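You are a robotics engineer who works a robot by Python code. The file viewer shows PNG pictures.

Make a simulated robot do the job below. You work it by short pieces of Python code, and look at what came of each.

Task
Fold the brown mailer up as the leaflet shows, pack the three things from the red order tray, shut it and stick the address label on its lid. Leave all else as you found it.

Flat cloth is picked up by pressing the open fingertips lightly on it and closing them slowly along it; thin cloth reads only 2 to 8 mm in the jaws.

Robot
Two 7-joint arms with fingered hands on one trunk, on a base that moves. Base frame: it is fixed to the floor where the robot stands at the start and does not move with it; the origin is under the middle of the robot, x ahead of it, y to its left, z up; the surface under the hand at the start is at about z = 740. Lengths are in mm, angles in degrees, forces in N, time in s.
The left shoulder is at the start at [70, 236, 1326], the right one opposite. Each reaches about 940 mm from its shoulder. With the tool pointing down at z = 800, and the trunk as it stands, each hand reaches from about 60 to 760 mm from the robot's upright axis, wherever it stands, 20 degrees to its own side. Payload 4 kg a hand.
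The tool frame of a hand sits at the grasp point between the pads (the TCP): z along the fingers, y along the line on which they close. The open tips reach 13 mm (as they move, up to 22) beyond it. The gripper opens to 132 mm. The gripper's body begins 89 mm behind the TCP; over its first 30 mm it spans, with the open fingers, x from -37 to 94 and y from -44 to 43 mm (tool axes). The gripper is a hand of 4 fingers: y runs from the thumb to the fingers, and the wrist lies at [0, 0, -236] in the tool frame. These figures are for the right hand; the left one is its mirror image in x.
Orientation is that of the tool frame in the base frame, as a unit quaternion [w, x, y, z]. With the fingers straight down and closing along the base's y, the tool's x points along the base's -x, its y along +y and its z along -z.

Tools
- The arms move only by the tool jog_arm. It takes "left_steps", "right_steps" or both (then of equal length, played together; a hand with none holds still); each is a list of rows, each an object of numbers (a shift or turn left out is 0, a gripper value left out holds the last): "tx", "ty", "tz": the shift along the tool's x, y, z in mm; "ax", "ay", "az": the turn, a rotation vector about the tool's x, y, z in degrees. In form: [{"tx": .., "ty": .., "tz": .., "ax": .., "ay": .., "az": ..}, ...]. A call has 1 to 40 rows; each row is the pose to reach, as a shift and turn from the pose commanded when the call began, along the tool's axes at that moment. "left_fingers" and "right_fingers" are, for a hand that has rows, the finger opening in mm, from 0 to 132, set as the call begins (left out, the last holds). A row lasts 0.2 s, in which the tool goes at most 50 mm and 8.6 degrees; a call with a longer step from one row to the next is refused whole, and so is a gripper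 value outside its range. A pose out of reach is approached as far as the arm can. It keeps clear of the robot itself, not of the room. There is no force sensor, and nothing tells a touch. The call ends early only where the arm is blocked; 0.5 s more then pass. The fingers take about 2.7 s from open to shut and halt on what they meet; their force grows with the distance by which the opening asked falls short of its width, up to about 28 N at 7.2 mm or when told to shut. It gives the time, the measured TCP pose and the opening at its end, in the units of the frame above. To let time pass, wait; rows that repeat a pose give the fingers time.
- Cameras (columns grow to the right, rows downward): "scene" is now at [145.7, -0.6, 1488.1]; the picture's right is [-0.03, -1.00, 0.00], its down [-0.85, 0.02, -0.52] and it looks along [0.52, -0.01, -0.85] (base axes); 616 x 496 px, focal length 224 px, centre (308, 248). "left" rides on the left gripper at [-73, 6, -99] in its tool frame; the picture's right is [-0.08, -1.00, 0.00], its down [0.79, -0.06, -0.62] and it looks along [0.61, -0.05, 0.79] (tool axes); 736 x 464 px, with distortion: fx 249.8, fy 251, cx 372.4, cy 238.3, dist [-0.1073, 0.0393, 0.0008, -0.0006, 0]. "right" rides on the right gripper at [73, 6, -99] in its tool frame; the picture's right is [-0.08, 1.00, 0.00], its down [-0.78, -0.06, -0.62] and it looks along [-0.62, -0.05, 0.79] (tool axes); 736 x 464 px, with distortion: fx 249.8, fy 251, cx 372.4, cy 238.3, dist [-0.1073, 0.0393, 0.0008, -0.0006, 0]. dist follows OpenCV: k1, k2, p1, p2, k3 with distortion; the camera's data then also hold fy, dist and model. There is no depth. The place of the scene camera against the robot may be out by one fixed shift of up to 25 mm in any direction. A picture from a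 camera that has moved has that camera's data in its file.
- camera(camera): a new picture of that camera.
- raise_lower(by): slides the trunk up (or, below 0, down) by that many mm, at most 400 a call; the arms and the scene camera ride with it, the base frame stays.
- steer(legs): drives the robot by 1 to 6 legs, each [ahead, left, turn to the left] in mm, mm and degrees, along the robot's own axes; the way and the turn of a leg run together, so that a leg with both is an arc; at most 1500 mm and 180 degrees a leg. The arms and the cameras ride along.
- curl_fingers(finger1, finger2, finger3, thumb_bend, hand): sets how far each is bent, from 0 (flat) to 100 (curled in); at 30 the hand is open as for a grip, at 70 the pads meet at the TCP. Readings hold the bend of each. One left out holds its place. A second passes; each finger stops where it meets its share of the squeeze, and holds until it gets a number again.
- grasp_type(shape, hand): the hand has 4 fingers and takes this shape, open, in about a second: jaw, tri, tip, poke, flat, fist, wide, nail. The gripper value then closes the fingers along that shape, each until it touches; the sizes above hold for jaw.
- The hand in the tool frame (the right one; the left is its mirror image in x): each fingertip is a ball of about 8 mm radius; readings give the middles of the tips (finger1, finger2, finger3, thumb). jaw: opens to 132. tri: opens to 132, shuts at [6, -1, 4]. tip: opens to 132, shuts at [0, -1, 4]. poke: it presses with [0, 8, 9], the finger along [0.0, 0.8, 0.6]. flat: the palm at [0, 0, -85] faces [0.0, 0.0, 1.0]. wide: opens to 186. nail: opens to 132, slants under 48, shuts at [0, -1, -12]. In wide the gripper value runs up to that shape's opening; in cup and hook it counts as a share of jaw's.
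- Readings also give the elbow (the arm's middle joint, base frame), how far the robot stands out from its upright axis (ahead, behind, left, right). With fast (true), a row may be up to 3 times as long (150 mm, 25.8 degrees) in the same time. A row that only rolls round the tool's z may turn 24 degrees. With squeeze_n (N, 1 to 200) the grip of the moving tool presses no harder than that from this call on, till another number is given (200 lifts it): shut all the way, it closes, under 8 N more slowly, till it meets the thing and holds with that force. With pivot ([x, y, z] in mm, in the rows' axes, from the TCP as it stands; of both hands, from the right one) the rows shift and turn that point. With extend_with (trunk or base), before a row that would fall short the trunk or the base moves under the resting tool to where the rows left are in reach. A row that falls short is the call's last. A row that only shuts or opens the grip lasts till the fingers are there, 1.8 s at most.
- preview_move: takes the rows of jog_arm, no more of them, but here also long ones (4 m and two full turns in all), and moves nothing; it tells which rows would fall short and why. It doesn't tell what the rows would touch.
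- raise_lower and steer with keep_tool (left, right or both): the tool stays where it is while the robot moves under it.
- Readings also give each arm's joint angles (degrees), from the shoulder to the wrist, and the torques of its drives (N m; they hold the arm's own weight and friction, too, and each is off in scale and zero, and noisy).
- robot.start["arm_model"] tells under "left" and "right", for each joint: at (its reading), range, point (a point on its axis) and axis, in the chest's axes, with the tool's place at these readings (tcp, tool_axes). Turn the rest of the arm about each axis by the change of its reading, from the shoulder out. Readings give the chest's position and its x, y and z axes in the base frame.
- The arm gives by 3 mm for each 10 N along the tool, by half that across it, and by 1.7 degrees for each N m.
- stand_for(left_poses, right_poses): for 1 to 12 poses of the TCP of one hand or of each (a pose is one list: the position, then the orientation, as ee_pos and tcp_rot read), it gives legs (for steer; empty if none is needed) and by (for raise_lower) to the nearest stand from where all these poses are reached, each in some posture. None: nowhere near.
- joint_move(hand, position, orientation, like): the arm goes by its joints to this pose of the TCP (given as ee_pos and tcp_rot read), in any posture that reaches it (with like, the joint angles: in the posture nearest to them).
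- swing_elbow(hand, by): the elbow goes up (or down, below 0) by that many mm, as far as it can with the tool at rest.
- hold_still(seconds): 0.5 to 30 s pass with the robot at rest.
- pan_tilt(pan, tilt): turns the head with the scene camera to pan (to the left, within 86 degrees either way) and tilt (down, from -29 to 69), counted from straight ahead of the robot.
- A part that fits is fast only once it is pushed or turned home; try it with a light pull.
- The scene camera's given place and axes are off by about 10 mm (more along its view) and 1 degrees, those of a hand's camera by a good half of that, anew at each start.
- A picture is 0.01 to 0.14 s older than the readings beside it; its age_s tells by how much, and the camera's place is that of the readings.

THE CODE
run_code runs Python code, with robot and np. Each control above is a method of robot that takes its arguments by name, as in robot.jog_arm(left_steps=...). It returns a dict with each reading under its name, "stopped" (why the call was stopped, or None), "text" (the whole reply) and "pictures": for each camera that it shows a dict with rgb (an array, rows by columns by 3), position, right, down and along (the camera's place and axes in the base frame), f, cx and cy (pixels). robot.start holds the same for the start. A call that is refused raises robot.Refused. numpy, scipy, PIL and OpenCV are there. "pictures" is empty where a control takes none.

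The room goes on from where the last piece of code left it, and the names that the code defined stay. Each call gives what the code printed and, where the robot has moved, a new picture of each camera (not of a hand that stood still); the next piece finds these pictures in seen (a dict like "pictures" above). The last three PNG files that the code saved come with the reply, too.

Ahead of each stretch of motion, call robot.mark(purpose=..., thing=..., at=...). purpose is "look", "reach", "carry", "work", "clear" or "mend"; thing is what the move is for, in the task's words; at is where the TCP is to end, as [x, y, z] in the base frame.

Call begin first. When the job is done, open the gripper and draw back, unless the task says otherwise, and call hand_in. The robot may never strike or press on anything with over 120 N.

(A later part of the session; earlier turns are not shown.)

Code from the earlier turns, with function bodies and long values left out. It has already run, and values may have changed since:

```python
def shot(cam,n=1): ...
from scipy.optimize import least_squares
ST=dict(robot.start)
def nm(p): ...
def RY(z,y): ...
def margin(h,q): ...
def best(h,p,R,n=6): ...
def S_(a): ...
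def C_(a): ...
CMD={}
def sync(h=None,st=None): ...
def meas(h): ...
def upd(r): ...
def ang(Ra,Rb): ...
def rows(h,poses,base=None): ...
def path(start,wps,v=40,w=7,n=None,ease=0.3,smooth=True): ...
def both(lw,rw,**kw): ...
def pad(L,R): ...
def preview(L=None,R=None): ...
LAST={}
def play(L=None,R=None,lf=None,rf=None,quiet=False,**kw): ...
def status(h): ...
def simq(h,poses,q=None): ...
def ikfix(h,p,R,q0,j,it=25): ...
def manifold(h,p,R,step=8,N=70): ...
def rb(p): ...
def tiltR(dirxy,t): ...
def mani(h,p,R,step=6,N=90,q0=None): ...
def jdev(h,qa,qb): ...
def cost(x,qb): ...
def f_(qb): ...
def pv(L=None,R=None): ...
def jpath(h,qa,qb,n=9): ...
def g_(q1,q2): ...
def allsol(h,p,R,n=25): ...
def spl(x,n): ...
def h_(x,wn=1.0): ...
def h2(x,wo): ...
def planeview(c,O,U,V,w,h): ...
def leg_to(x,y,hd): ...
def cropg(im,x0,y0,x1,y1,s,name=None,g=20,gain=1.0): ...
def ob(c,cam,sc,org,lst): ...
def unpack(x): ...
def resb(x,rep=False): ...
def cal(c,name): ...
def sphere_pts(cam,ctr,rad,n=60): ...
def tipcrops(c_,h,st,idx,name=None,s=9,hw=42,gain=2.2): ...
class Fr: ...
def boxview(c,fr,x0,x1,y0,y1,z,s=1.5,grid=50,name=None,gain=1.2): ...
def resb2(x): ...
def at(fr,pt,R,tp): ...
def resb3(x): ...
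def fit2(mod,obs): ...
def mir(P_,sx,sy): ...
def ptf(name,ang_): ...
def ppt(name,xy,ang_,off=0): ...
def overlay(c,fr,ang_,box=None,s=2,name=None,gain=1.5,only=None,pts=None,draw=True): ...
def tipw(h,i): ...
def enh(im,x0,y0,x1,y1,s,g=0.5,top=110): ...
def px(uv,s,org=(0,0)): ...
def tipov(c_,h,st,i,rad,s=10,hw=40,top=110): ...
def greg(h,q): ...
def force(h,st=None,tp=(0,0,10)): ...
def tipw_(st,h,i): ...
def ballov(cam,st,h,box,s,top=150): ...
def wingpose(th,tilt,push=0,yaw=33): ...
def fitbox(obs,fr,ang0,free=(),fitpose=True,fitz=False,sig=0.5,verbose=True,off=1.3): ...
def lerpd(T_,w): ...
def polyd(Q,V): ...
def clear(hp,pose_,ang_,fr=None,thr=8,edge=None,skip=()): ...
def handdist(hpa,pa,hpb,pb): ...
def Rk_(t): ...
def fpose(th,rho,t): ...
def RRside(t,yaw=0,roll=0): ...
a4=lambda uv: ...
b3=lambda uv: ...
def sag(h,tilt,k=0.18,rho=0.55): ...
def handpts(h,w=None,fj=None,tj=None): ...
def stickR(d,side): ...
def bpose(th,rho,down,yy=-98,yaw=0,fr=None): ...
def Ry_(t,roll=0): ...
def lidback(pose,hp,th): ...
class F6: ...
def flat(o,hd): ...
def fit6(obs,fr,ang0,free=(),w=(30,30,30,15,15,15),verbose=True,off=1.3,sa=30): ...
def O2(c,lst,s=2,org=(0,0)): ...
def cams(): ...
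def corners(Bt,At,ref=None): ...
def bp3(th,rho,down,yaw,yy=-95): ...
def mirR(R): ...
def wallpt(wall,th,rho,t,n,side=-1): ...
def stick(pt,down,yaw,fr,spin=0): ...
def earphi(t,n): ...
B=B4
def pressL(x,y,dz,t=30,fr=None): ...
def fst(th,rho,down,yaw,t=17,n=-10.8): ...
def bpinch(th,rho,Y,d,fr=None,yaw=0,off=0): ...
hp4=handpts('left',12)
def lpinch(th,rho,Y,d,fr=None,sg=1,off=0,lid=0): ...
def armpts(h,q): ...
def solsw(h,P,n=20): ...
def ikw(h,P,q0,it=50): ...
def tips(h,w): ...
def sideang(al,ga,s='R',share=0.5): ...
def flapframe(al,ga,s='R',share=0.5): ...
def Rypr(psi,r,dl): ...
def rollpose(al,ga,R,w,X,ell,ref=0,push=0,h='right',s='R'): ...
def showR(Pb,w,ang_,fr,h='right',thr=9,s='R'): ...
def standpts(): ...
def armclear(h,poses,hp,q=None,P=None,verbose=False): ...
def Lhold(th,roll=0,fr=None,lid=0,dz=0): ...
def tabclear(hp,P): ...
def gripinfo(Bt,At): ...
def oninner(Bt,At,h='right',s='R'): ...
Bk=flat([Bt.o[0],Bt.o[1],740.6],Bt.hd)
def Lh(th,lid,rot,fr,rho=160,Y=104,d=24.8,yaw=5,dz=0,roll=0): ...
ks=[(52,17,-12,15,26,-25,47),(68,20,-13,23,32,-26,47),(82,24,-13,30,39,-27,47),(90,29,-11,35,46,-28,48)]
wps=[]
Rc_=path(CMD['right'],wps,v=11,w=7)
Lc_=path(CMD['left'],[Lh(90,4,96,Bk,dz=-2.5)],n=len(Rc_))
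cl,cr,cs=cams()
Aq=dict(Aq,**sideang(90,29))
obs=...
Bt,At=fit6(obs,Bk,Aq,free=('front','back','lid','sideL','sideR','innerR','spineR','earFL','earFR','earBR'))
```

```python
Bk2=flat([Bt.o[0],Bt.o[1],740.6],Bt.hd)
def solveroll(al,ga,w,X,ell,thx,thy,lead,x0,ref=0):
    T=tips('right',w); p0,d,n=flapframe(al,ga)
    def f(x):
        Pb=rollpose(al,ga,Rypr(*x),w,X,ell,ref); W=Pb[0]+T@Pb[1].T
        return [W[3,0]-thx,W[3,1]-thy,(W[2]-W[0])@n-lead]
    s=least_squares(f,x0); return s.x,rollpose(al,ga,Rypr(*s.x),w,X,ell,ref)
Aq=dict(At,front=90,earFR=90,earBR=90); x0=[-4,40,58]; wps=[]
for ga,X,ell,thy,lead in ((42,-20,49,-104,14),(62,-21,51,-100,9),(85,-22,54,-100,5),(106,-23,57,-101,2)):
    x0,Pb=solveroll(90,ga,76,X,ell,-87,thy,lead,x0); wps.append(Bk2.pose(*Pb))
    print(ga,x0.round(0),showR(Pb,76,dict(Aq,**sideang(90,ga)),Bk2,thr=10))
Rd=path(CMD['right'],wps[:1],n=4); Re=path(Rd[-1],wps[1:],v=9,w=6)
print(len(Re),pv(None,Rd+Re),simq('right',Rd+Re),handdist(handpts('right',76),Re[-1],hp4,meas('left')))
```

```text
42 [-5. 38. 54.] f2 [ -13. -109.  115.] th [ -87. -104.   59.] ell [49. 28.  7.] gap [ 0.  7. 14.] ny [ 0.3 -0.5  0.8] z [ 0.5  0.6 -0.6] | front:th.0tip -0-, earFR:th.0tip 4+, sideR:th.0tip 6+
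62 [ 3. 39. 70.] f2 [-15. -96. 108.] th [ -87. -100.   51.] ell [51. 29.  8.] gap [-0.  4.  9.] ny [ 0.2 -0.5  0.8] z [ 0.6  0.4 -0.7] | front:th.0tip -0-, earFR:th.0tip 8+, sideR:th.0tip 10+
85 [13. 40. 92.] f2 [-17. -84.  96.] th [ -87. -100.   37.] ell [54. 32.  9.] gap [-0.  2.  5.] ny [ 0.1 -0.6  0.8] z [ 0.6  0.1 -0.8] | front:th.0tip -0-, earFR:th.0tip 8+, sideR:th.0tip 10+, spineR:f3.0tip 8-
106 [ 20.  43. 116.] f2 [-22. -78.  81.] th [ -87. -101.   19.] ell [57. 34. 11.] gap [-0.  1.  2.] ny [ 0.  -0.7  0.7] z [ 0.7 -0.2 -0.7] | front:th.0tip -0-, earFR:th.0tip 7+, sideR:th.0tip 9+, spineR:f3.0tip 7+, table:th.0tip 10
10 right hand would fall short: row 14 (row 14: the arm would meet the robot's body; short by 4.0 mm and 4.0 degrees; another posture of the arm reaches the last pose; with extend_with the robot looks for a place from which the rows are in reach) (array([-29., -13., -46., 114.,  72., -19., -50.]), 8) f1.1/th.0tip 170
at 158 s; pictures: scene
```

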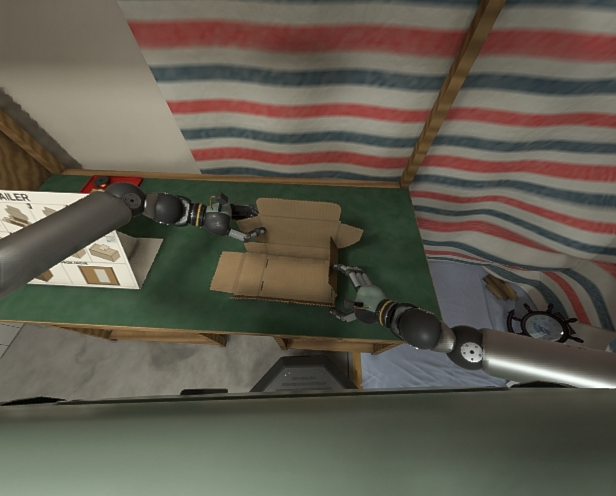

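```python
x0=[-4,40,58]
x0,Pd=solveroll(90,42,77,-20,49,-87.5,-104,14,x0); wps=[]
for ga,X,ell,thy,lead in ((58,-22,52,-101,11),(72,-23,55,-100,8),(88,-24,58,-101,5),(106,-25,61,-102,2)):
    x0,Pb=solveroll(90,ga,67,X,ell,-87,thy,lead,x0); wps.append(Bk2.pose(*Pb))
    print(ga,x0.round(0),showR(Pb,67,dict(Aq,**sideang(90,ga)),Bk2,thr=10))
Rd=path(CMD['right'],[Bk2.pose(*Pd)],n=4); Re=path(Rd[-1],wps,v=9,w=6)
print(len(Re),pv(None,Rd+Re),simq('right',Rd+Re))
tw=[]
for psi,r_,dl in ((28,12,108),(45,6,101),(65,4,96),(90,6,91)):
    Pb=rollpose(90,106,Rypr(psi,r_,dl),82,-25,61); tw.append(Bk2.pose(*Pb)); print(psi,showR(Pb,82,dict(Aq,**sideang(90,106)),Bk2,thr=12))
Rt=path(Re[-1],tw,v=12,w=8); print(len(Rt),pv(None,Rd+Re+Rt),simq('right',Rd+Re+Rt))
```

```text
58 [ 2. 34. 69.] f2 [-17. -97. 111.] th [ -87. -101.   66.] ell [52. 30.  9.] gap [-0.  5. 11.] ny [ 0.2 -0.5  0.9] z [ 0.5  0.4 -0.8] | front:th.0tip -0-, earFR:th.0tip 7+, sideR:th.0tip 9+
72 [10. 33. 81.] f2 [-17. -87. 105.] th [ -87. -100.   61.] ell [55. 33. 11.] gap [-0.  4.  8.] ny [ 0.2 -0.5  0.9] z [ 0.5  0.2 -0.8] | front:th.0tip -0-, earFR:th.0tip 8+, sideR:th.0tip 10+
88 [18. 31. 95.] f2 [-18. -79.  94.] th [ -87. -101.   53.] ell [58. 36. 14.] gap [0. 3. 5.] ny [ 0.1 -0.5  0.9] z [ 0.5  0.1 -0.9] | front:th.0tip -0-, earFR:th.0tip 7+, sideR:th.0tip 9+
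106 [ 23.  31. 111.] f2 [-20. -74.  80.] th [ -87. -102.   38.] ell [61. 38. 16.] gap [-0.  1.  2.] ny [ 0.  -0.6  0.8] z [ 0.6 -0.1 -0.8] | front:th.0tip -0-, earFR:th.0tip 6+, sideR:th.0tip 8+
10 every row is in reach (array([  18.,   25.,  -68.,  123.,  -38., -108.,   93.]), 7)
28 f2 [-16. -72.  80.] th [-102. -117.   61.] ell [61. 40. 19.] gap [-0.  1.  2.] ny [ 0.1 -0.3  0.9] z [ 0.3 -0.2 -0.9] | 
45 f2 [ -9. -68.  78.] th [ -79. -138.   69.] ell [61. 44. 27.] gap [ 1.  0. -0.] ny [-0.  -0.3  1. ] z [ 0.2 -0.1 -1. ] | front:th.0tip 12-, earFR:th.0tip 12-, sideR:th.0tip 9-, spineR:th.0tip 11-
65 f2 [ -4. -62.  76.] th [ -46. -151.   71.] ell [61. 51. 41.] gap [ 1.  0. -0.] ny [-0.  -0.3  0.9] z [ 0.1  0.  -1. ] | 
90 f2 [ -2. -52.  73.] th [  -2. -150.   64.] ell [61. 61. 61.] gap [-0.  0.  1.] ny [ 0.  -0.4  0.9] z [ 0.   0.1 -1. ] | lid:block 10+, wingR:block 8+
  ik fails at [ 406.9 -512.   815.1] 6 0 [  -1.   -2.  -20.  117.    5. -112.  -62.]
  ik fails at [ 411.9 -512.2  813.7] 11 0 [  -1.   -3.  -18.  116.    5. -112.  -69.]
13 every row is in reach (array([  -1.,   -3.,  -18.,  116.,    5., -112.,  -69.]), 3)
at 158 s; pictures: scene
```

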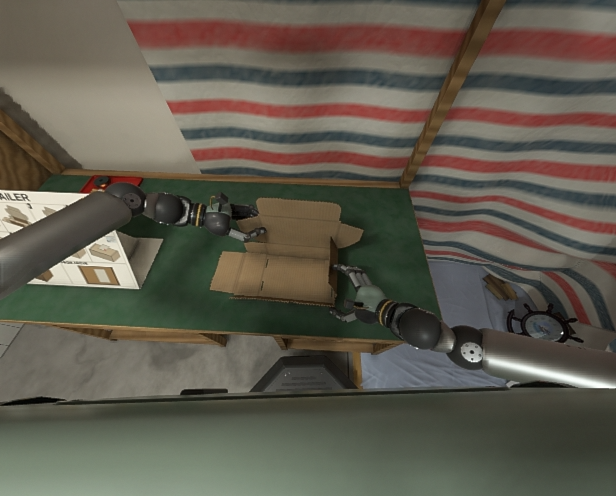

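```python
robot.mark(purpose='work',thing='brown mailer: roll the right inner flap over the ears',at=[float(x) for x in Re[-1][0]])
r=play(None,Rd,rf=77); print(B.R.T@force('right')[0],Bk2.inv(tipw('right',3)).round(1),Bk2.inv(tipw('right',0)).round(1))
cl=cal(shot('left'),'left'); cr=cal(shot('right'),'right'); Aq=dict(Aq,**sideang(90,42))
overlay(cl,Bk2,Aq,box=(380,30,600,200),s=6,name='a.png'); overlay(cr,Bk2,Aq,name='b.png');
```

```text
right pos [ 360.9 -499.3  830.6] err [-1.2  1.9  0.9] rot err [0.1 0.1 0. ] w 51.5 q [  8.  62. -70. 135.  14. -39.  75.]
[-2.3 -1.4 -3.7] [ -79.5 -103.6   67.9] [-28.  -88.1 122. ]
at 159 s; pictures: scene, right, a.png, b.png
```

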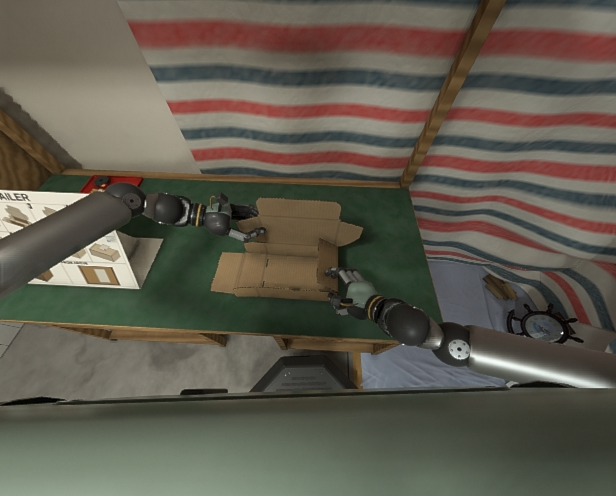

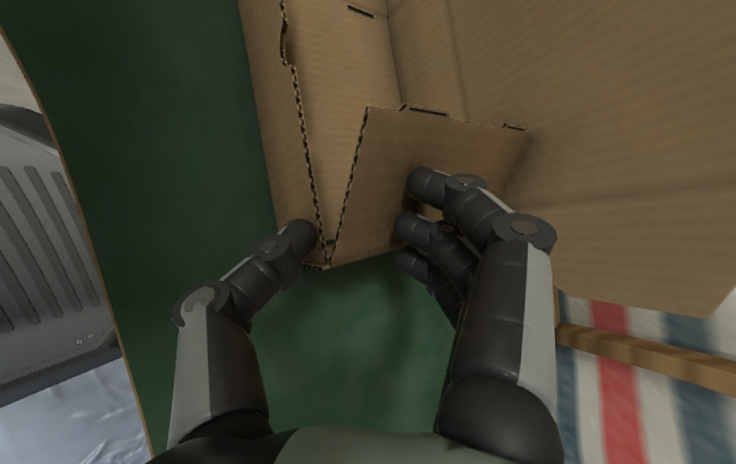

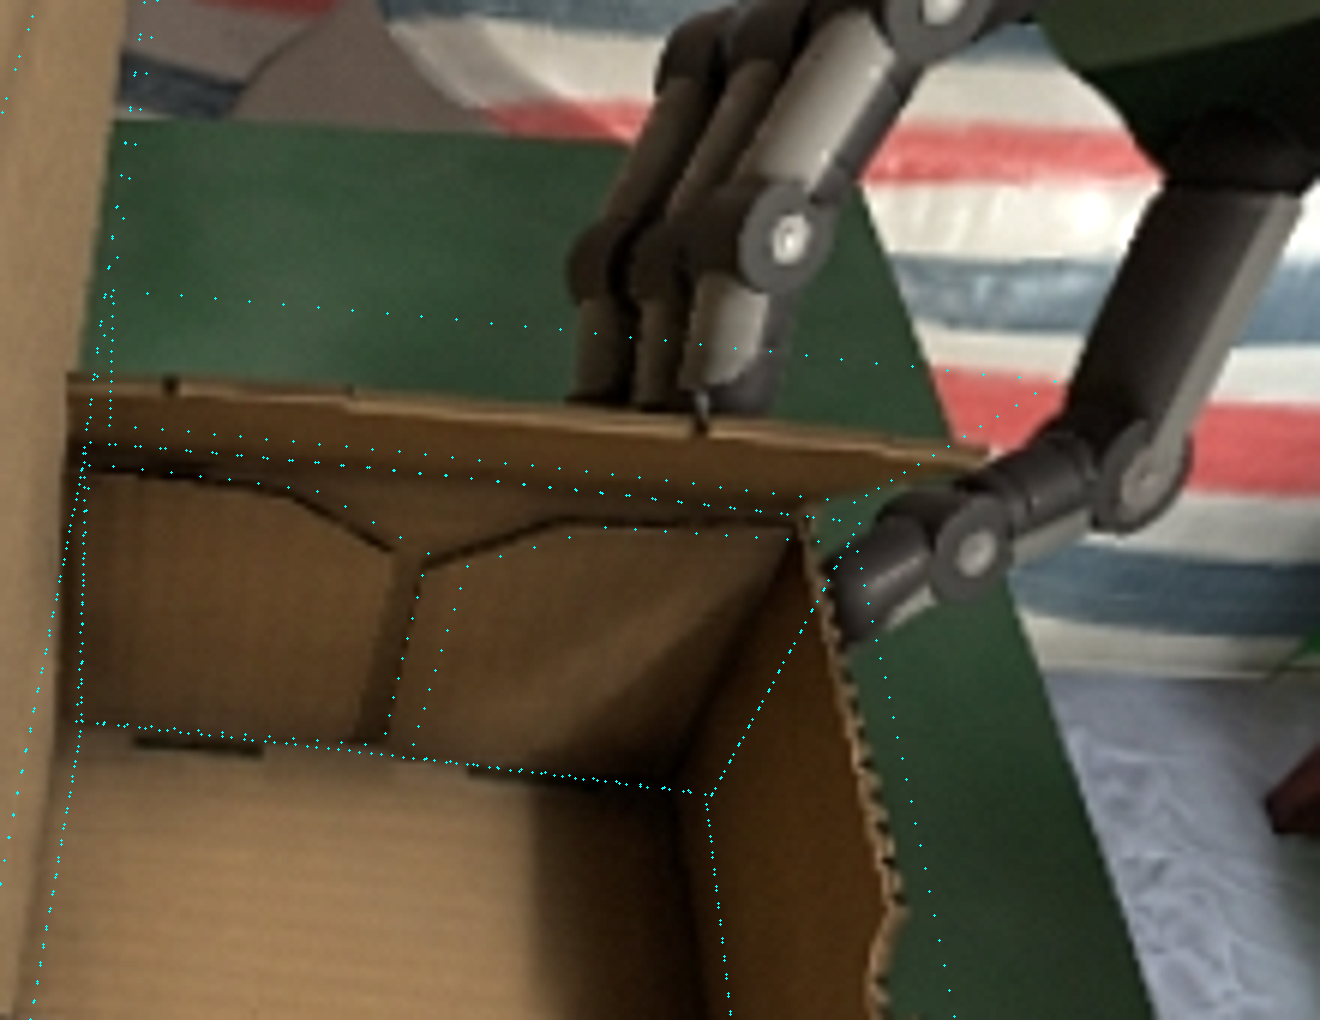

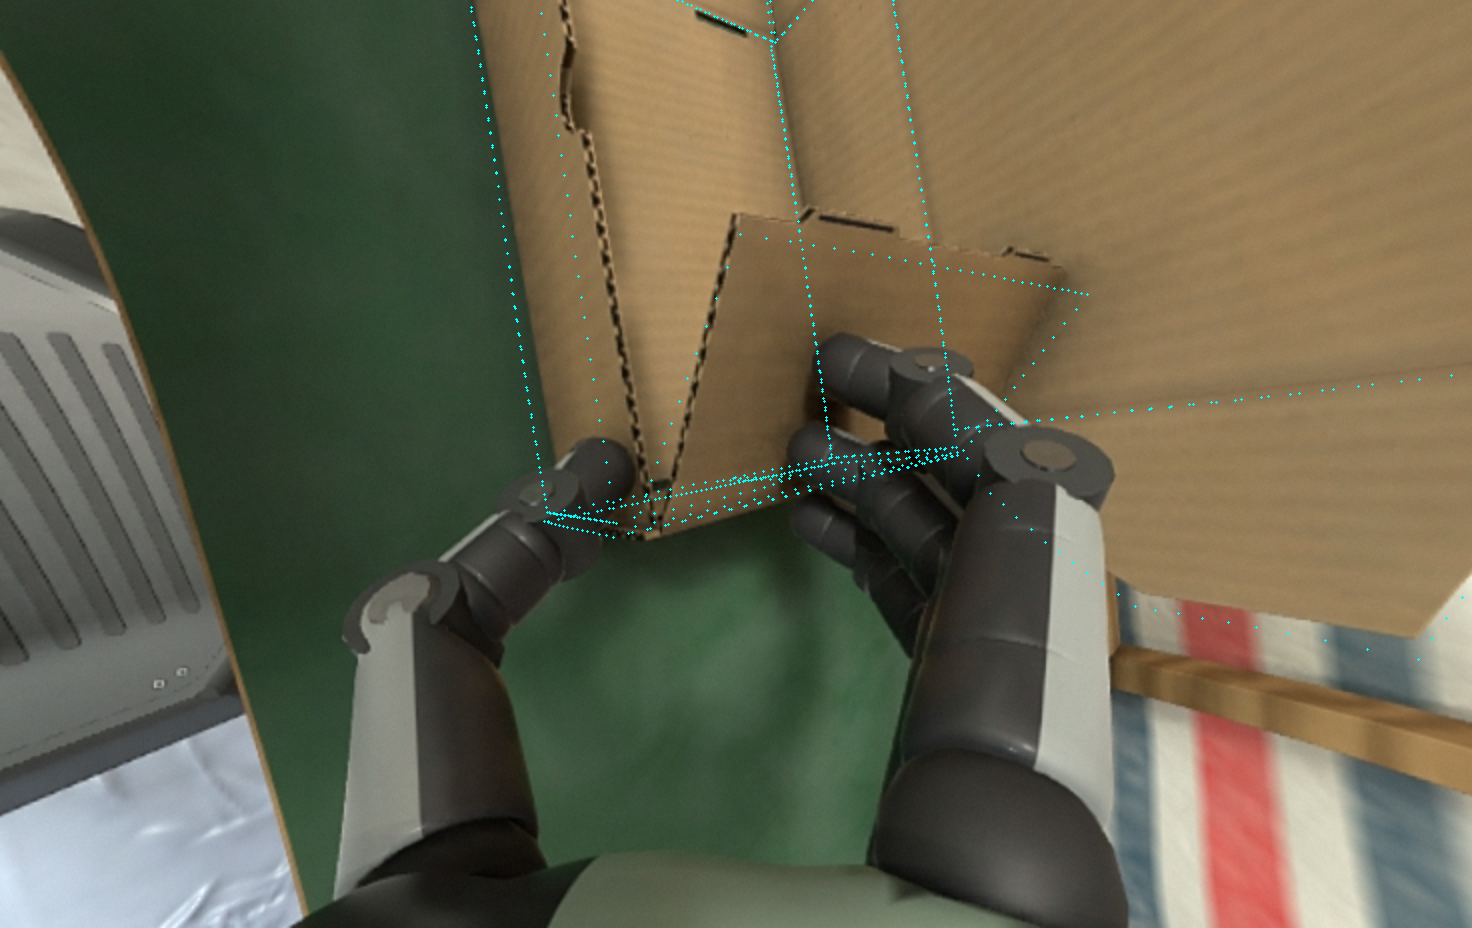

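```python
print(LAST['r']['text'])
obs=O2(cr,[('innerR',(71,-273.7),(1064,268),0),('innerR',(-71,-273.7),(735,214),0),('front',(-152,-115),(657,530),0),('front',(-152,-11),(587,131),0),('base',(56.6,112),(745,34)),('base',(24.7,112),(696,13)),('wingR',(217.9,-173.6),(1415,635))])
obs+=O2(cl,[('base',(56.6,-112),(134,742)),('base',(24.7,-112),(263,753)),('base',(-24.7,-112),(470,772)),('base',(-56.6,-112),(597,786)),('front',(-152,-115),(795,527)),('innerR',(-71,-273.7),(988,452)),('earBR',(134.4,-188),(392,552)),('earFR',(-134.4,-188),(424,572)),('earFR',(-147,-163),(556,523)),('earBR',(147,-163),(290,496))],6,(380,30))
obs+=O2(cl,[('base',(40.65,112),(802,622))])
Bt,At=fit6(obs,Bk2,Aq,free=('front','back','lid','sideR','innerR','earFR','earBR'),w=(30,30,1,.5,.5,15))
gripinfo(Bt,At); print(oninner(Bt,At),Bt.inv(tipw('right',3)).round(1))
```

```text
clock: 159.0
left_ee_pos: [554.4, -341.6, 904.5]
left_tcp_rot: [0.369, 0.676, 0.501, -0.395]
left_gripper_width: 0.5
left_shape: jaw
left_bend: [71.0, 71.0, 71.0, 70.0]
left_fingertips: [[-23.2, 5.9, 4.5], [0.2, 6.3, 4.2], [23.3, 6.2, 5.5], [-0.3, -8.2, 2.8]]
left_joint angles: [46.0, 53.9, -62.1, 92.5, -45.0, 31.1, 119.4]
left_joint torques: [12.92, 7.34, 7.18, 3.42, 0.05, 0.15, -0.05]
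left_elbow: [369.9, 106.9, 1113.9]
right_ee_pos: [360.9, -499.3, 830.6]
right_tcp_rot: [0.101, 0.705, 0.566, 0.415]
right_gripper_width: 51.5
right_shape: wide
right_bend: [51.0, 56.0, 56.0, 55.0]
right_fingertips: [[23.5, 39.1, 4.7], [-0.7, 32.0, 4.8], [-23.8, 31.7, 5.3], [0.4, -33.6, 2.7]]
right_joint angles: [8.0, 61.7, -69.7, 135.4, 13.7, -39.4, 74.7]
right_joint torques: [5.02, 7.21, 7.4, 7.92, 0.88, 0.88, 0.04]
right_elbow: [-4.9, -860.5, 1077.0]
right joints allow a turn about the tool's z of: [100.0, -250.0]
trunk travel left (down, up): [-740.0, 200.0]
robot x, y, heading: [14.9, -321.8, -13.5]
stands out: [578.0, 288.0, 580.0, 600.0]
chest position: [18.3, -322.1, 1261.1]
chest axes: [[0.9716, -0.2365, -0.0018], [0.2365, 0.9716, 0.0], [0.0018, -0.0004, 1.0]]
head pan, tilt: [-1.5, 58.2]
shift [3.5, -1.0, 1.7, 0.2, 0.2, 1.8] {'front': 92.1, 'back': 89.4, 'lid': 1.1, 'sideR': 91.7, 'innerR': 29.3, 'earFR': 91.0, 'earBR': 90.9} 
res [0.2, 0.2, 0.1, 0.1, -0.1, -0.8, -0.0, 0.7, 0.6, -0.1, -1.0, -0.1, -132.8, -20.5, -0.3, -0.3, 0.0, -0.4, -0.4, -0.4, 0.5, -0.6, 0.4, -2.7, 1.1, 2.2, 1.2, 0.4, -0.3, -0.2, 0.1, 0.3, -0.3, -0.7, -0.5, -0.4]
grip on lid [235.3 103.1   7.3] [[-0.91, 0.1, -0.41], [0.42, 0.1, -0.9], [-0.05, -0.99, -0.13]]
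[[-34.5, 45.3, -12.4], [-33.4, 20.1, -12.1], [-27.1, -2.0, -15.0]] [-86.3 -99.8  66.3]
at 159 s; pictures: none, as the robot has not moved
```

```python
Bk3=flat([Bt.o[0],Bt.o[1],740.6],Bt.hd)
def rollT(al,ga,R,T,X,ell,ref=0,push=0,s='R'):
    p0,d,n=flapframe(al,ga,s); T=np.array(T)@R.T
    lead=max((-(T[i]-T[ref])@n) for i in range(3))
    F=p0+ell*d+(9.1+lead-push)*n; F[0]=X
    return (F-T[ref],R)
def solveT(al,ga,T,X,ell,thx,thy,lead,x0):
    p0,d,n=flapframe(al,ga)
    def f(x):
        Pb=rollT(al,ga,Rypr(*x),T,X,ell); W=Pb[0]+T@Pb[1].T
        return [W[3,0]-thx,W[3,1]-thy,(W[2]-W[0])@n-lead]
    s=least_squares(f,x0); return s.x,rollT(al,ga,Rypr(*s.x),T,X,ell)
Tn=np.array(ST['right_fingertips']); Aq=dict(At,front=91); x0=[-5,38,56]; wps=[]
print('now',Bk3.inv(np.array([tipw('right',i) for i in range(4)])).round(1).tolist())
for ga,X,ell,thy,lead in ((64,-34,48,-100,7),(78,-34,52,-100,6),(92,-34,55,-101,4),(108,-34,58,-102,3)):
    x0,Pb=solveT(90,ga,Tn,X,ell,-87,thy,lead,x0); wps.append(Bk3.pose(*Pb)); W=Pb[0]+Tn@Pb[1].T; p0,d,n=flapframe(90,ga)
    print(ga,x0.round(0),W.round(0).tolist(),((W[:3]-p0)@n-9.1).round(1),Pb[1][:,2].round(2),clear(handpts('right',50),wps[-1],dict(Aq,**sideang(90,ga)),Bk3,thr=8,skip=('innerR',)))
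Re=path(CMD['right'],wps,v=9,w=6); print(len(Re),pv(None,Re),simq('right',Re))
```

```text
now [[-34.2, -86.1, 122.0], [-33.2, -105.7, 106.2], [-26.9, -124.8, 94.8], [-86.1, -100.0, 67.9]]
64 [ 1. 40. 75.] [[-34.0, -76.0, 112.0], [-35.0, -99.0, 102.0], [-31.0, -122.0, 97.0], [-87.0, -100.0, 62.0]] [0.  1.9 7. ] [ 0.6  0.3 -0.8] front:th.0tip 0-, earFR:th.0tip 8+
78 [12. 38. 92.] [[-34.0, -66.0, 102.0], [-35.0, -90.0, 98.0], [-31.0, -113.0, 98.0], [-87.0, -100.0, 59.0]] [-0.   1.3  6. ] [ 0.6  0.1 -0.8] front:th.0tip 0-, earFR:th.0tip 8+, spineR:f3.0tip 8-
92 [ 20.  35. 106.] [[-34.0, -59.0, 89.0], [-35.0, -84.0, 90.0], [-31.0, -106.0, 94.0], [-87.0, -101.0, 54.0]] [-0.   0.3  4. ] [ 0.6 -0.1 -0.8] front:th.0tip 0-, earFR:th.0tip 7+, spineR:f3.0tip 7-
108 [ 27.  34. 125.] [[-34.0, -55.0, 72.0], [-37.0, -79.0, 79.0], [-35.0, -100.0, 90.0], [-87.0, -102.0, 43.0]] [0.5 0.  3.5] [ 0.7 -0.3 -0.7] front:th.0tip 0-, earFR:th.0tip 6+, sideR:th.0tip 7+
12 right hand would fall short: row 8, 9, 10, 11, 12 (row 8: the arm would meet the robot's body; short by 5.0 mm and 8.0 degrees; the last pose is in reach with the trunk moved by 50.0 mm; with extend_with the robot looks for a place from which the rows are in r (array([-28., -19., -45., 113.,  76., -16., -67.]), 4)
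at 159 s; pictures: scene
```

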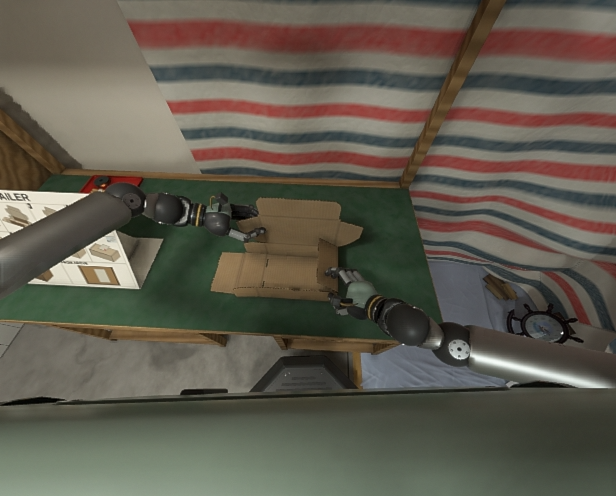

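```python
robot.mark(purpose='work',thing='brown mailer: roll the right inner flap over the ears',at=[float(x) for x in Re[-1][0]])
old=dict(CMD)
r=upd(robot.raise_lower(by=80,keep_tool='both')); print(r['stopped'],ST['chest position']); status('left'); status('right'); print(ST['right_fingertips'],ST['left_fingertips'])
print(pv(None,Re),simq('right',Re))
```

```text
None [18.1, -322.8, 1339.7]
left pos [ 554.6 -341.5  904.4] err [-0.1  1.9  3.2] rot err [-0.3  0.1 -0.3] w 0.2 q [ 43.  48. -66.  81. -43.  34. 111.]
right pos [ 361.8 -500.3  830.9] err [-0.3  0.9  1.2] rot err [-0.  -0.1  0.1] w 43.8 q [  6.  56. -73. 122.  18. -30.  71.]
[[23.1, 28.8, 5.8], [-0.5, 24.2, 5.1], [-23.1, 24.7, 4.7], [0.2, -35.3, 3.4]] [[-23.2, 5.9, 4.5], [0.2, 6.3, 4.2], [23.3, 6.2, 5.5], [-0.3, -8.2, 2.8]]
every row is in reach (array([-24., -13., -43.,  99.,  73., -19., -50.]), 8)
at 161 s; pictures: scene
```

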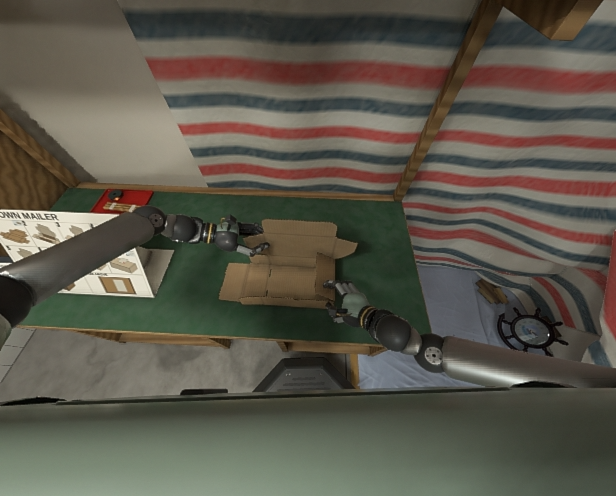

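```python
T57=tips('right',57); x0=[-5,38,56]; wps=[]
for ga,X,ell,thy,lead in ((64,-33,48,-101,7),(78,-33,52,-101,5),(92,-33,55,-102,4),(108,-33,58,-103,2)):
    x0,Pb=solveT(90,ga,T57,X,ell,-88,thy,lead,x0); wps.append(Bk3.pose(*Pb)); W=Pb[0]+T57@Pb[1].T
    print(ga,x0.round(0),W.round(0).tolist())
Re=path(CMD['right'],wps,v=9,w=6); s=pv(None,Re); print(s)
assert 'every row' in s
r=play(None,Re,rf=57); print(B.R.T@force('right')[0],ST['right_fingertips'],Bk3.inv(np.array([tipw('right',i) for i in range(4)])).round(1).tolist())
```

```text
64 [ 3. 36. 70.] [[-33.0, -76.0, 112.0], [-27.0, -97.0, 105.0], [-21.0, -119.0, 99.0], [-88.0, -101.0, 63.0]]
78 [12. 33. 84.] [[-33.0, -66.0, 102.0], [-27.0, -88.0, 100.0], [-21.0, -110.0, 97.0], [-88.0, -101.0, 60.0]]
92 [19. 30. 98.] [[-33.0, -59.0, 89.0], [-27.0, -81.0, 91.0], [-21.0, -103.0, 94.0], [-88.0, -102.0, 56.0]]
108 [ 24.  29. 113.] [[-33.0, -55.0, 72.0], [-28.0, -77.0, 79.0], [-23.0, -98.0, 87.0], [-88.0, -103.0, 45.0]]
every row is in reach
right pos [ 367.  -482.4  806.7] err [0.3 2.2 0.4] rot err [-0.  -0.2  0.1] w 56.5 q [  47.   23. -119.  112.   39. -100.   61.]
[ 1.1  1.  -0.8] [[23.6, 35.5, 4.6], [-0.2, 36.5, 4.4], [-22.8, 36.6, 5.1], [0.0, -39.2, 3.9]] [[-34.9, -53.1, 71.6], [-29.3, -74.5, 80.5], [-24.1, -95.3, 87.7], [-89.7, -101.7, 43.8]]
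at 164 s; pictures: scene, right
```

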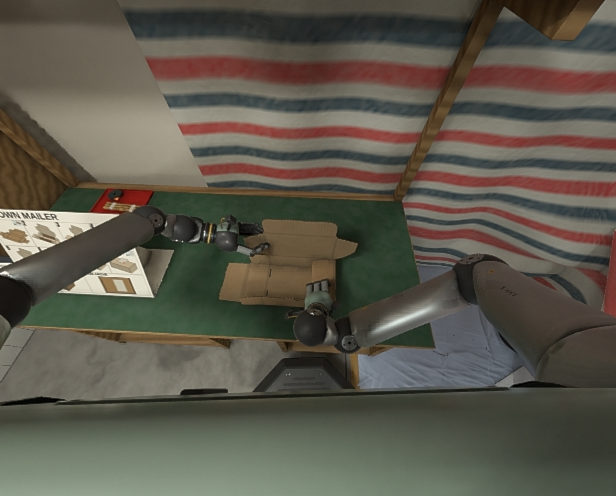

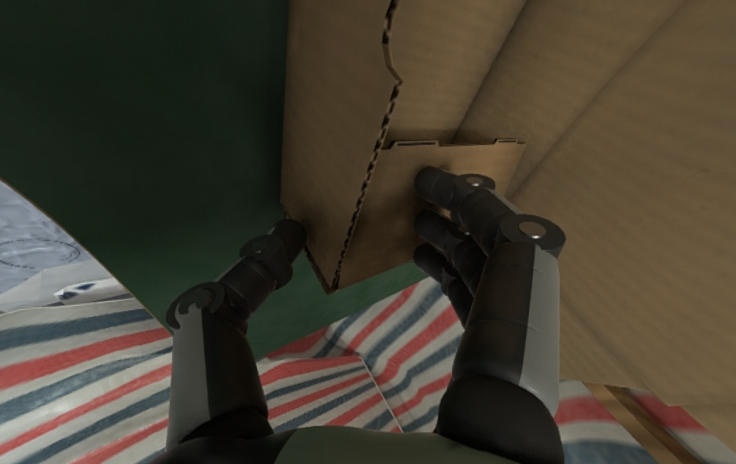

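```python
cr=cal(seen['right'],'right'); cl=cal(shot('left'),'left'); Aq=dict(Aq,**sideang(90,108))
overlay(cl,Bk3,Aq,box=(370,30,590,200),s=6,name='a.png'); overlay(cr,Bk3,Aq,box=(240,0,560,320),s=4,name='b.png');
```

```text
at 164 s; pictures: a.png, b.png
```

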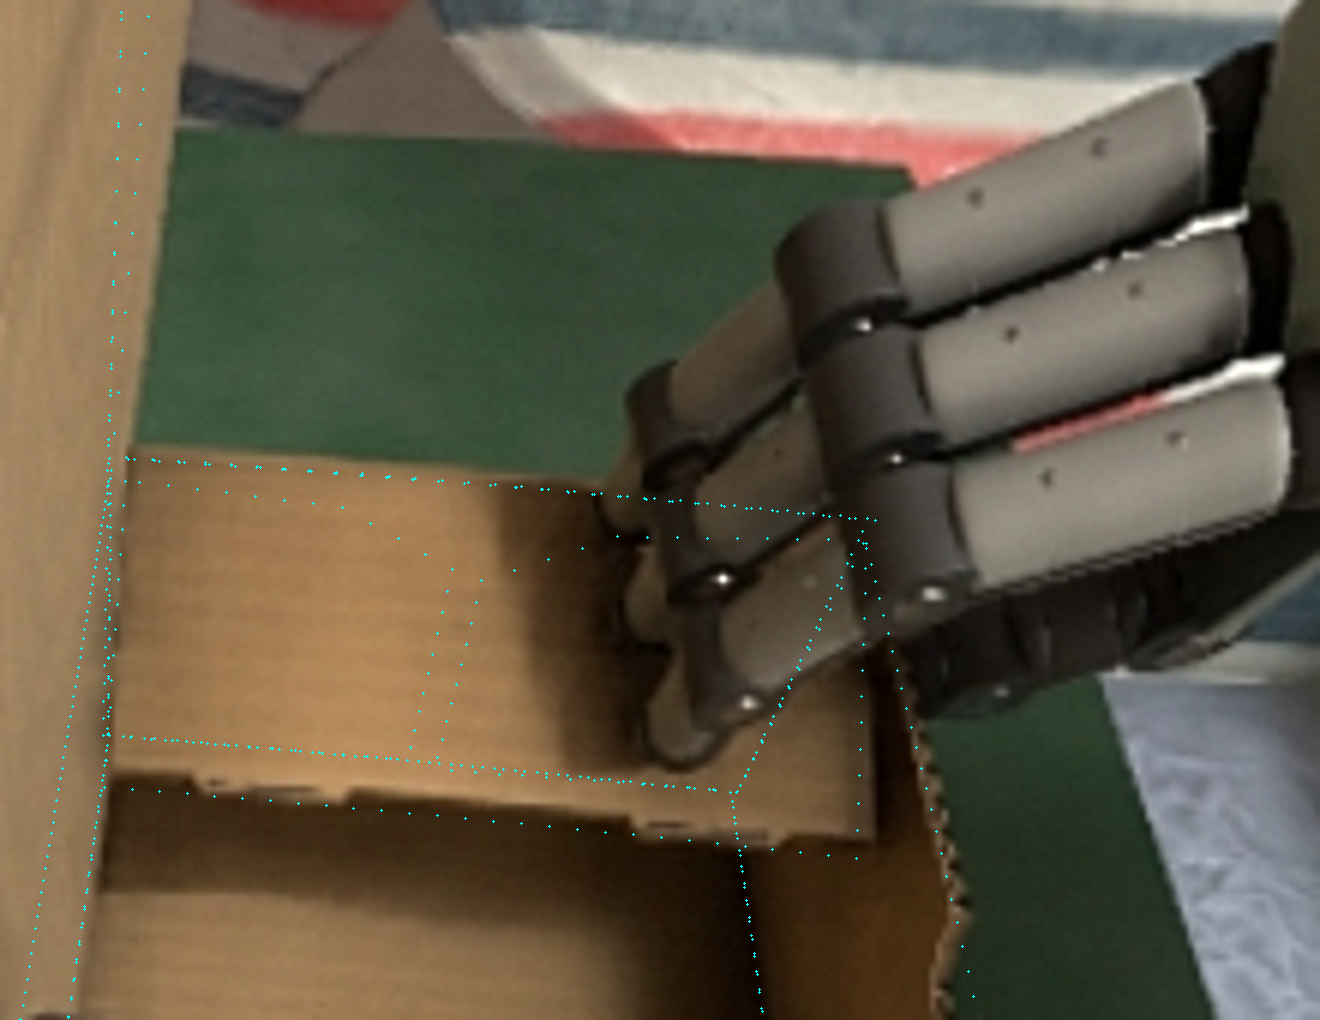

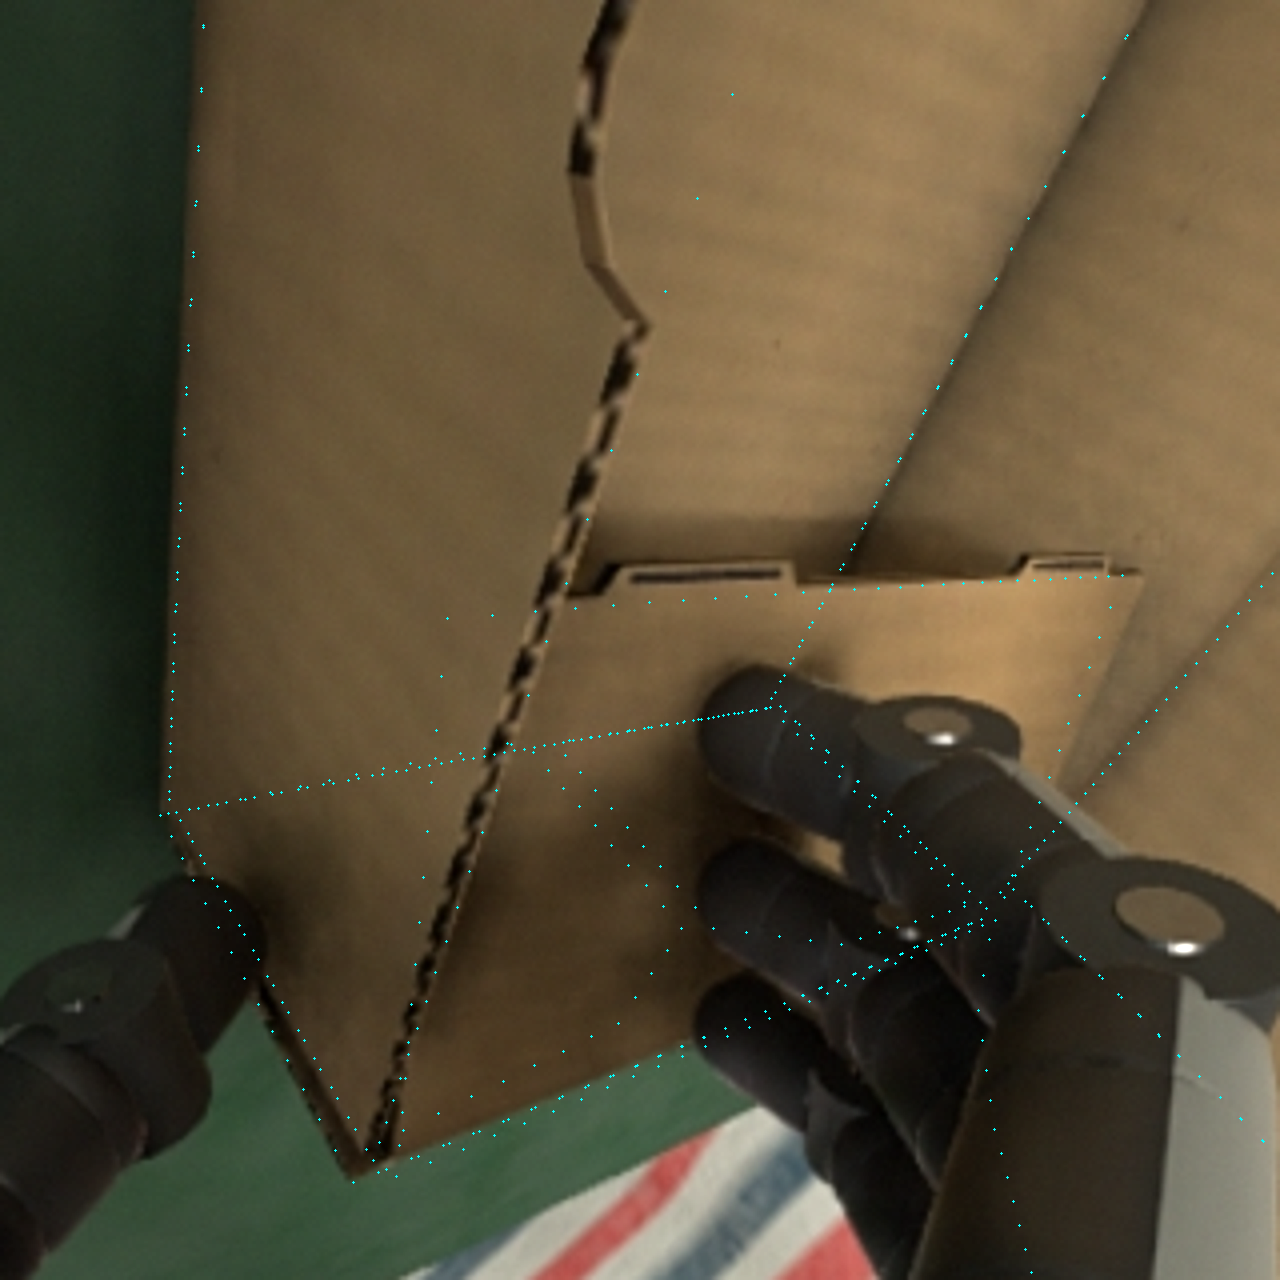

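```python
Bk4=Bk3.moved(t=(0,0,0),r=(0,0,-0.6),piv=(76.5,104,0))
T76=tips('right',76); F1=Bk4.inv(CMD['right'][0]+CMD['right'][1]@T57[0]); print(F1,ST['right_bend'])
p0,d,n=flapframe(90,108); tw=[]; hp76=handpts('right',76)
for psi,r_,dl in ((26,19,112),(36,7,106),(52,3,100),(70,5,95),(88,8,92)):
    R=Rypr(psi,r_,dl); Pb=(F1-R@T76[0],R); W=Pb[0]+T76@R.T; tw.append(Bk4.pose(*Pb))
    print(psi,W.round(0).tolist(),((W[:3]-W[0])@n).round(1),clear(hp76,tw[-1],Aq,Bk4,thr=14,skip=('innerR',)))
Rt=path(CMD['right'],tw,v=12,w=8.2); print(len(Rt),pv(None,Rt),simq('right',Rt))
for P_ in Rt: print(Bk4.inv(P_[0]+P_[1]@T76[0]).round(1),clear(hp76,P_,Aq,Bk4,thr=8,skip=('innerR',)))
```

```text
[-31.3 -56.6  71.6] [53.0, 53.0, 53.0, 53.0]
26 [[-31.0, -57.0, 72.0], [-24.0, -77.0, 80.0], [-18.0, -97.0, 88.0], [-104.0, -115.0, 51.0]] [0.  1.4 2.9] spineR:f3.0tip 8+
36 [[-31.0, -57.0, 72.0], [-19.0, -75.0, 78.0], [-7.0, -93.0, 84.0], [-94.0, -129.0, 68.0]] [0.  0.3 0.6] front:th.0tip 12-, earFR:th.0tip 12-, sideR:th.0tip 8-, spineR:f3.0tip 11+
52 [[-31.0, -57.0, 72.0], [-14.0, -71.0, 76.0], [4.0, -85.0, 80.0], [-71.0, -143.0, 72.0]] [ 0.  -0.6 -1.1] 
70 [[-31.0, -57.0, 72.0], [-10.0, -65.0, 74.0], [12.0, -73.0, 76.0], [-42.0, -151.0, 67.0]] [ 0.  -0.6 -1.1] 
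88 [[-31.0, -57.0, 72.0], [-8.0, -58.0, 72.0], [15.0, -58.0, 73.0], [-12.0, -149.0, 61.0]] [0.  0.5 0.9] 
13 every row is in reach (array([ -5.,  -4., -17., 107.,  11., -99., -77.]), 14)
[-28.9 -55.1  73.8] 
[-31.5 -56.5  71.5] 
[-32.2 -56.2  71.7] 
[-31.6 -56.4  72.2] 
[-31.6 -56.4  71.5] sideR:th.0tip 7-
[-31.5 -56.5  71.6] 
[-31.3 -56.6  71.6] 
[-31.4 -56.6  72. ] 
[-31.2 -56.8  71.6] 
[-31.4 -56.5  71.5] 
[-31.6 -56.3  71.5] 
[-31.5 -56.4  71.5] 
[-31.3 -56.6  71.6]
at 164 s; pictures: scene
```

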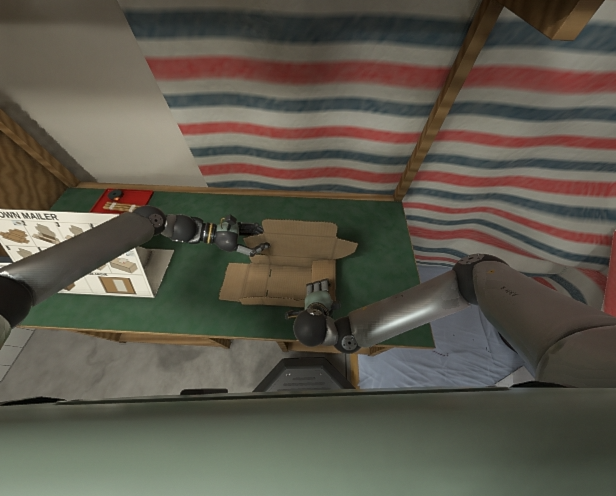

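```python
r=play(None,Rt,rf=76); print(B.R.T@force('right')[0],ST['right_fingertips'],ST['right_bend'],Bk4.inv(np.array([tipw('right',i) for i in range(4)])).round(1).tolist())
cl=cal(shot('left'),'left'); cr=cal(shot('right'),'right')
overlay(cl,Bk4,Aq,box=(370,30,590,200),s=6,name='a.png'); overlay(cr,Bk4,Aq,name='b.png');
```

```text
right pos [ 407.4 -510.3  812.3] err [-0.3  3.   0.8] rot err [-0.   0.   0.1] w 76.3 q [ -4.  -0. -22. 108.  26. -99. -86.]
[0.6 1.5 0. ] [[23.7, 45.9, 5.3], [0.4, 45.4, 5.2], [-22.9, 45.7, 4.9], [-0.3, -48.4, 4.4]] [47.0, 47.0, 47.0, 47.0] [[-33.4, -54.1, 72.0], [-10.2, -55.5, 72.8], [13.1, -56.1, 74.0], [-12.5, -148.5, 60.7]]
at 167 s; pictures: scene, right, a.png, b.png
```

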